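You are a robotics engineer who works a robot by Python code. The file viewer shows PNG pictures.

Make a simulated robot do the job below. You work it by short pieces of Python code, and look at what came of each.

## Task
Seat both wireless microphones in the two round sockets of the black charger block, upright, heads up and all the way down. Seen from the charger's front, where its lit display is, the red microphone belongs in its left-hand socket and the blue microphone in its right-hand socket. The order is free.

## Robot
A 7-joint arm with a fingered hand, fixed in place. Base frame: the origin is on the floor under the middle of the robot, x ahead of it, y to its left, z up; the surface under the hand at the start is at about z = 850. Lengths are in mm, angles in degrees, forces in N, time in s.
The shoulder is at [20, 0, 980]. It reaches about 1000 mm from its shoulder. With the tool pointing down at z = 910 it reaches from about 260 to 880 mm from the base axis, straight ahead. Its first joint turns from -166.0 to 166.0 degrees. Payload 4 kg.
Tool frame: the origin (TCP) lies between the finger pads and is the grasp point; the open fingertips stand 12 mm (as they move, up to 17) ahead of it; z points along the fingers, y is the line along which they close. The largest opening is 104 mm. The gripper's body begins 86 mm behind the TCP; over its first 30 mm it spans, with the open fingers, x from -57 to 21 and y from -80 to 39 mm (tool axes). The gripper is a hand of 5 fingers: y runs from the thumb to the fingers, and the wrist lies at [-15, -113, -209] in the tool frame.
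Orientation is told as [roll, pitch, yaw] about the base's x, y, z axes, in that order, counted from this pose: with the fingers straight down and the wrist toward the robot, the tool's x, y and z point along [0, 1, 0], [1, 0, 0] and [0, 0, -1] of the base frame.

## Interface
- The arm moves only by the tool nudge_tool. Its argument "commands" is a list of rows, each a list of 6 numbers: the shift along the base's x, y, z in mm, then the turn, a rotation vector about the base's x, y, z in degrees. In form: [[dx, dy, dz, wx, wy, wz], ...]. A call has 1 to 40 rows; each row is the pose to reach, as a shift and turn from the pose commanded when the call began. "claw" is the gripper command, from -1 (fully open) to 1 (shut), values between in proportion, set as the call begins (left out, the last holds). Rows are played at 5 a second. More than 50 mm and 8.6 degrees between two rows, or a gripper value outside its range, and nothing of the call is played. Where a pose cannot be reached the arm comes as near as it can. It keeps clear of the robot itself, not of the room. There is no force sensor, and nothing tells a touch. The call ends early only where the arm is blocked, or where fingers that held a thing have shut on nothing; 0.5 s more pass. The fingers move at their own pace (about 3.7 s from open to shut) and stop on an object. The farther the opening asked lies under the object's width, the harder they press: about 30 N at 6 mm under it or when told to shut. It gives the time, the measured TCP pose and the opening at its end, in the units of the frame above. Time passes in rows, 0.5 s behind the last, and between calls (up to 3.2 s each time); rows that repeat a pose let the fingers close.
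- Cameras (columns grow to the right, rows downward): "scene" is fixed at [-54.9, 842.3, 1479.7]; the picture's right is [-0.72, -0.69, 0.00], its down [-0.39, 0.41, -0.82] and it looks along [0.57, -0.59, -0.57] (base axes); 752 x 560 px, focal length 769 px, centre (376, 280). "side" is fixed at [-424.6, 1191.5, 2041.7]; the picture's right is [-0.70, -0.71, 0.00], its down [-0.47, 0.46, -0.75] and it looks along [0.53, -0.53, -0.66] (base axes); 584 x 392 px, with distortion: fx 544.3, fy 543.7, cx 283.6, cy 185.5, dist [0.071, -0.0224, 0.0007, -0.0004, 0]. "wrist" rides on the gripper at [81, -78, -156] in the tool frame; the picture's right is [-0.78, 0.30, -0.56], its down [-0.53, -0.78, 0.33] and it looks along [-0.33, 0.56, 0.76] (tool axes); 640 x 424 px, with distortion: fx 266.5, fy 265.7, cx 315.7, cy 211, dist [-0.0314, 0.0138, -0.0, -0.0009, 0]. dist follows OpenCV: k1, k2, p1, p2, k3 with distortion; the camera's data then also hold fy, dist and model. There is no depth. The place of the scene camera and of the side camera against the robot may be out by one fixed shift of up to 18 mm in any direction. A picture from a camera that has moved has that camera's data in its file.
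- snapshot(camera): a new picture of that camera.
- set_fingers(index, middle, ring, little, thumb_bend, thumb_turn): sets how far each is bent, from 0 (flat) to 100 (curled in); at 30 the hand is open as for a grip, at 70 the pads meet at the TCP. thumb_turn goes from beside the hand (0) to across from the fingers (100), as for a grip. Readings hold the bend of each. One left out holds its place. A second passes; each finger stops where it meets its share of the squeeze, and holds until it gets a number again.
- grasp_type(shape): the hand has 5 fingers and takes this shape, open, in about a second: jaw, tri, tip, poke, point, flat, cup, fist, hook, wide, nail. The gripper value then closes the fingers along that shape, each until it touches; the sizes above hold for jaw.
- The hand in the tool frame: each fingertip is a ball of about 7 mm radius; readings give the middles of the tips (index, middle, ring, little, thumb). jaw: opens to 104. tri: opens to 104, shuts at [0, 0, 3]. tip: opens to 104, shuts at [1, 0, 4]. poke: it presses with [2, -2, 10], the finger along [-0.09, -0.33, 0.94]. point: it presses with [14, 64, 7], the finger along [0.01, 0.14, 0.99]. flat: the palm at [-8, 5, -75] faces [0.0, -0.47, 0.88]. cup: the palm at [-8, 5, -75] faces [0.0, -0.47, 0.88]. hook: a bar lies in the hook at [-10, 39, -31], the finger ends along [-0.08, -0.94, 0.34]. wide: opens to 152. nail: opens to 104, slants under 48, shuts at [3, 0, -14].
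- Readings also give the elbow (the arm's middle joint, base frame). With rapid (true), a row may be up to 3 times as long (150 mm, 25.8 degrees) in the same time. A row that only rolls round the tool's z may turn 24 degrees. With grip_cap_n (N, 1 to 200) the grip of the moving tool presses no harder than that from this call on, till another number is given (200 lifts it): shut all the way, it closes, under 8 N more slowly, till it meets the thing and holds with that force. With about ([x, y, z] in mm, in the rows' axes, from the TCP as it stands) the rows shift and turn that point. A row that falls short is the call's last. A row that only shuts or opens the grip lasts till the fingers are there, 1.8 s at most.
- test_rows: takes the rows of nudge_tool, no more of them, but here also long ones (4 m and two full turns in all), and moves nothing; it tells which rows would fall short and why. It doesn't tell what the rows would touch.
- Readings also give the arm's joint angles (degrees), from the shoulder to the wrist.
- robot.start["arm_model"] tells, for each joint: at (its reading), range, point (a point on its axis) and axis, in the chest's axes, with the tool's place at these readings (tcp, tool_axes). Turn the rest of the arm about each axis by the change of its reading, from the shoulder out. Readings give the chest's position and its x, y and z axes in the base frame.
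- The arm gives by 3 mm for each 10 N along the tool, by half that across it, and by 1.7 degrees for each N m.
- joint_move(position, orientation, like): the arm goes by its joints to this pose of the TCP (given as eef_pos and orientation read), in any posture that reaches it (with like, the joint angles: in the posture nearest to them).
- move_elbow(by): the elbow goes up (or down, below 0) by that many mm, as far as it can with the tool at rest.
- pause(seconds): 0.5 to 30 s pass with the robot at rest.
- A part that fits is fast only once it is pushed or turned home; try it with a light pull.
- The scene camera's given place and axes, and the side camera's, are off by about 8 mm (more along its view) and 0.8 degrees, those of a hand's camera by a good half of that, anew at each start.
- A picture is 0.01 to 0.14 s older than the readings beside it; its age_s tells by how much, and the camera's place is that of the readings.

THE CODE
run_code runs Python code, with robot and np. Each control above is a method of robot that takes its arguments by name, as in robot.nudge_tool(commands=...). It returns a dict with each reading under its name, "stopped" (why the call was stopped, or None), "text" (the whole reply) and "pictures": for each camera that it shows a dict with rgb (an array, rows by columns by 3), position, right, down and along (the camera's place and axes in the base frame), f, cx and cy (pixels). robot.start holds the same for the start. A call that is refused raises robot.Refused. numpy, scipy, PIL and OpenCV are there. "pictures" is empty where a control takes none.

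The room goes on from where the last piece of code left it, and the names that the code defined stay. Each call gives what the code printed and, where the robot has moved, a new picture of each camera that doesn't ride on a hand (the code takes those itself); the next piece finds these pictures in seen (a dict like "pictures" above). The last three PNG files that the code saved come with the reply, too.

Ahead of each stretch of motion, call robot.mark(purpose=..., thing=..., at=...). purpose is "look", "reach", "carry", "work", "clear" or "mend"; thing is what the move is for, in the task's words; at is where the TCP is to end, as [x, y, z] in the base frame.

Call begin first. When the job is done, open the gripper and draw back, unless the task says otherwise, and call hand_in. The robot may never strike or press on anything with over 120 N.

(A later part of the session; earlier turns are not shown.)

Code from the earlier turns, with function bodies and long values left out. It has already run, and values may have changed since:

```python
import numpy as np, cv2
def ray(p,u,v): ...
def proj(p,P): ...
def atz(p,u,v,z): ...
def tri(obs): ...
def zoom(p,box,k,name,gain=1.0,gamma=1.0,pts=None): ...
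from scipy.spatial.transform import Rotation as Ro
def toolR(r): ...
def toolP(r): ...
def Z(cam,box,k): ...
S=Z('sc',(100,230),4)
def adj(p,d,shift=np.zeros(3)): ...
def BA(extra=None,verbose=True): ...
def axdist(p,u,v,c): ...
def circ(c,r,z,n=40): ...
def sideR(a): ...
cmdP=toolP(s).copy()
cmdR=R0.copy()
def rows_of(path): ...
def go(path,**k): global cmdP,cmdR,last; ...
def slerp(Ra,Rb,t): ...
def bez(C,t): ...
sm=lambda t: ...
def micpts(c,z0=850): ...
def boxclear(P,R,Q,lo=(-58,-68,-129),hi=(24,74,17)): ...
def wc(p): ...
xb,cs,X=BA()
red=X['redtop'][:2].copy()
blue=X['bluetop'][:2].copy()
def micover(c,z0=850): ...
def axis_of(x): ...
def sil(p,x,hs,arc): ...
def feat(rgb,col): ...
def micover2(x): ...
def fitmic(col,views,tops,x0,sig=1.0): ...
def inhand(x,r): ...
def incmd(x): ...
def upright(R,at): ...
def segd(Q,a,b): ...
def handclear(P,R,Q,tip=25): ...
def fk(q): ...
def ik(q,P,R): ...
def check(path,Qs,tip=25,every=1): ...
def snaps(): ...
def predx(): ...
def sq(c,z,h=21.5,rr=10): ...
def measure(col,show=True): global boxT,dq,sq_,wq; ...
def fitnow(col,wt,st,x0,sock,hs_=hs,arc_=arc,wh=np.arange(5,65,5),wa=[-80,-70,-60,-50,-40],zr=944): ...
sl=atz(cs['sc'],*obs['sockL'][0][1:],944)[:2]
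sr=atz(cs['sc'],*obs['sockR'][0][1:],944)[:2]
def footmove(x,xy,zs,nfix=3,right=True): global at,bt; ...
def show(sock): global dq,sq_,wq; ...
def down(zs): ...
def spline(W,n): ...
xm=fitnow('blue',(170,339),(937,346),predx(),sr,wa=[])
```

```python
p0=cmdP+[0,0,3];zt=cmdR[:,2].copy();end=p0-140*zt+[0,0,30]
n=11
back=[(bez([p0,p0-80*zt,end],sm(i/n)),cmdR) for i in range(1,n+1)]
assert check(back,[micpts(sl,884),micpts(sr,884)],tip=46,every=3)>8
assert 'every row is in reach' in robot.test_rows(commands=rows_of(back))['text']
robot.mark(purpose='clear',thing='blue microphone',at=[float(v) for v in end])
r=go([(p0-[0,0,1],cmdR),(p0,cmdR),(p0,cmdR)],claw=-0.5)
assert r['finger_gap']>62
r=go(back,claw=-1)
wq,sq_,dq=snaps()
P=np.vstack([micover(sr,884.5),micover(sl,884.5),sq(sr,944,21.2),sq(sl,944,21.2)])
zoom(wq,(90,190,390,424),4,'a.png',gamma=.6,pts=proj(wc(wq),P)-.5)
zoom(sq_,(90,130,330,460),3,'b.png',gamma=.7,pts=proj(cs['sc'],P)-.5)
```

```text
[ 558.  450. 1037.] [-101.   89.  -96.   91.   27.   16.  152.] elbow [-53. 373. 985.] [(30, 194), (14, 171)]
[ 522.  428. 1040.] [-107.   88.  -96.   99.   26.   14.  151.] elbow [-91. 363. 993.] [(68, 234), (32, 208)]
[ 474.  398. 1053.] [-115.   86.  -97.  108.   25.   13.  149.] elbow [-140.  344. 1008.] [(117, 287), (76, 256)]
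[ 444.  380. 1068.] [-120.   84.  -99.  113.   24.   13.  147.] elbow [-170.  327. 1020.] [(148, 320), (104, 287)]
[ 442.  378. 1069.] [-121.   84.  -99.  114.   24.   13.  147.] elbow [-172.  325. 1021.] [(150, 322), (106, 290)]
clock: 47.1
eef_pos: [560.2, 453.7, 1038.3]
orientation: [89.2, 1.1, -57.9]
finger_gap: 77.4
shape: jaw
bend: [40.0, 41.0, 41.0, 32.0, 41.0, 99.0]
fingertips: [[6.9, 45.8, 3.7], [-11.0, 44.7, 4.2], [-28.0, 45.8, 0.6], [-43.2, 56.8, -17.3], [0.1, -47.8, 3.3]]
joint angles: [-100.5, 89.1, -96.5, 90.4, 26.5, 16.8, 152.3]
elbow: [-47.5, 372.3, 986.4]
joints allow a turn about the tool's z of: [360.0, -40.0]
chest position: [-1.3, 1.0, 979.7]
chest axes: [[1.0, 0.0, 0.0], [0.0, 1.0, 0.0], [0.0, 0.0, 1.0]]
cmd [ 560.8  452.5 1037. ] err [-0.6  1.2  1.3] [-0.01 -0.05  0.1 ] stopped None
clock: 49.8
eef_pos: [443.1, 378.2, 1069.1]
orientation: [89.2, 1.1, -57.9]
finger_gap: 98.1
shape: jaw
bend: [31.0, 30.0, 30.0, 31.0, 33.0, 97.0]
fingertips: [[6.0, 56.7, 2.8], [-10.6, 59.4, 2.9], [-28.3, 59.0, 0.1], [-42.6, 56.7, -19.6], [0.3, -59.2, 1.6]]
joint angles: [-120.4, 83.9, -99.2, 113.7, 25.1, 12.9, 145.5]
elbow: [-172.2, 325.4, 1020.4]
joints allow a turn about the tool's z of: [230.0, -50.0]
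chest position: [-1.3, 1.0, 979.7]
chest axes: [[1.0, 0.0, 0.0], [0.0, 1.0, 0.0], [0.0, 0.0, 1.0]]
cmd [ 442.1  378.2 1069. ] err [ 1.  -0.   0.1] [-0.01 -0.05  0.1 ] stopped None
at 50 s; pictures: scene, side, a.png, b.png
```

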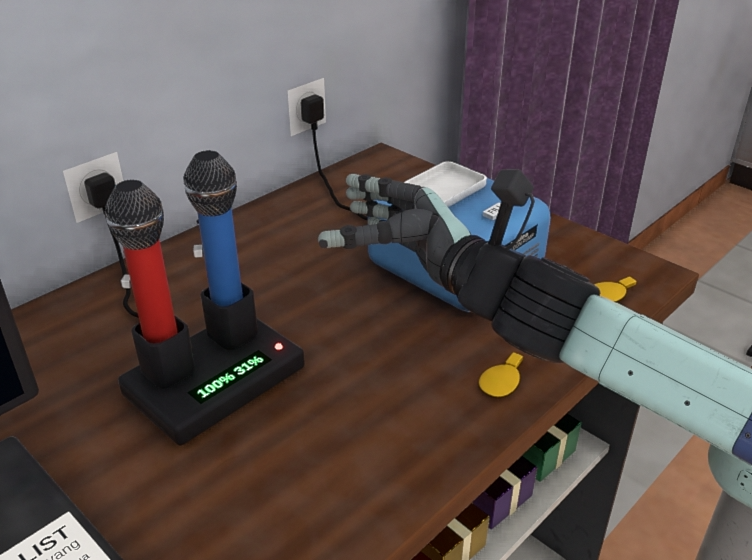

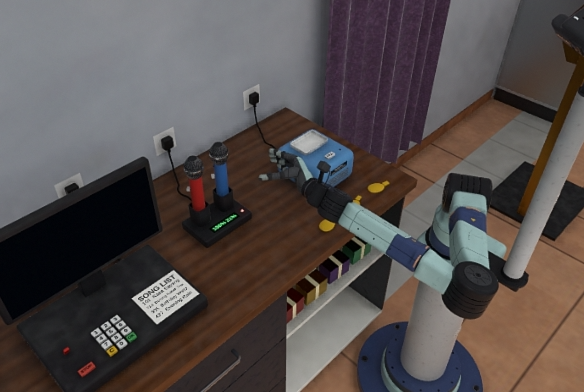

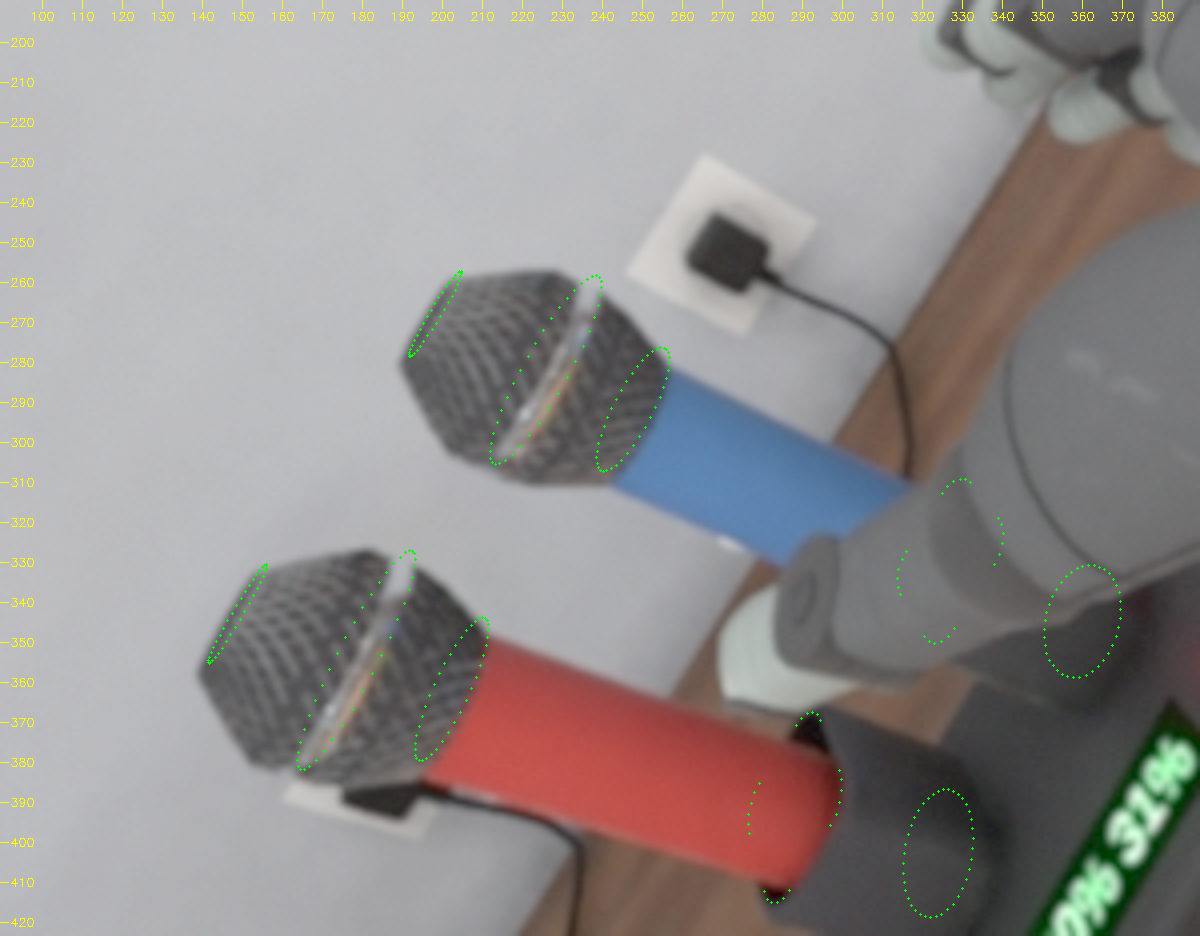

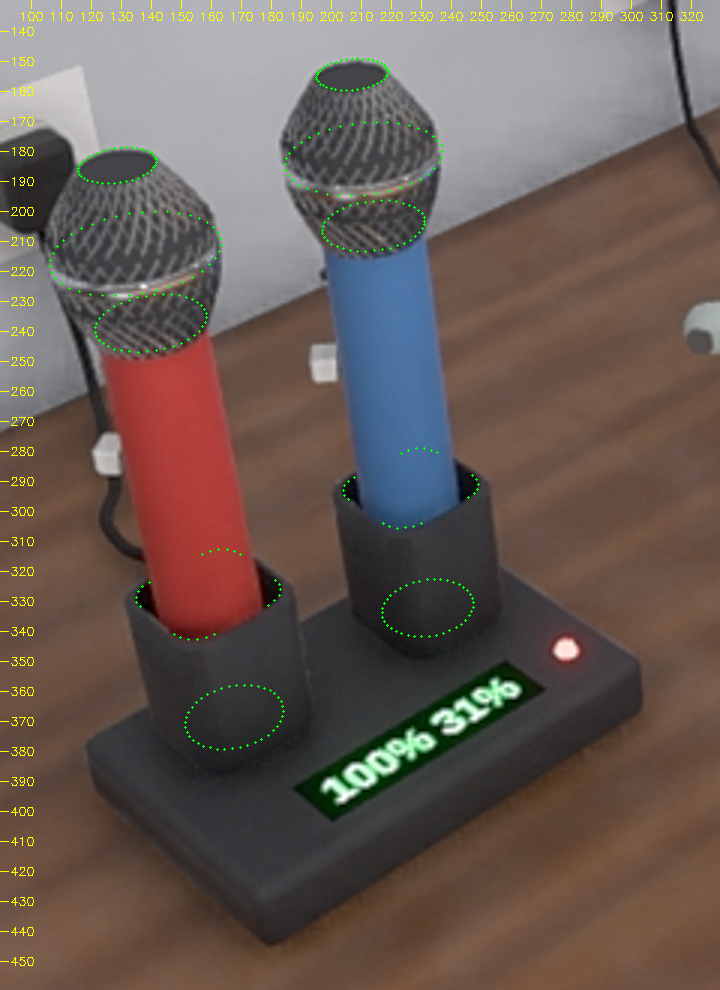

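```python
for nm,c,uv,c0,uv0 in(('red',sl,(90+107/3,130+455/3),red,S(545,897)[1:]),('blue',sr,(90+324/3,130+362/3),blue,S(940,508)[1:])):
    print(nm,'switch height over foot: before',round(axdist(cs['sc'],*uv0,c0)[1]-849,1),'now',round(axdist(cs['sc'],*uv,c)[1]-884,1))
```

```text
red switch height over foot: before 118.6 now 127.7
blue switch height over foot: before 120.6 now 122.0
at 50 s; pictures: none, as the robot has not moved
```

```python
for nm,c,uv,c0,uv0,turn in(('red',sl,(90+107/3,130+455/3),red,S(545,897)[1:],-21),('blue',sr,(90+324/3,130+362/3),blue,S(940,508)[1:],4)):
    d=atz(cs['sc'],*uv0,971.2)-np.r_[c0,849]
    P=np.r_[c,884]+Ro.from_euler('z',turn,degrees=True).apply(d)
    print(nm,'expected pixel if unswitched',proj(cs['sc'],P)[0].round(1),'seen',np.round(uv,1))
```

```text
red expected pixel if unswitched [126.7 281.7] seen [125.7 281.7]
blue expected pixel if unswitched [199.3 249.7] seen [198.  250.7]
at 50 s; pictures: none, as the robot has not moved
```

Request:
hand_in()

```text
Handed in.
```

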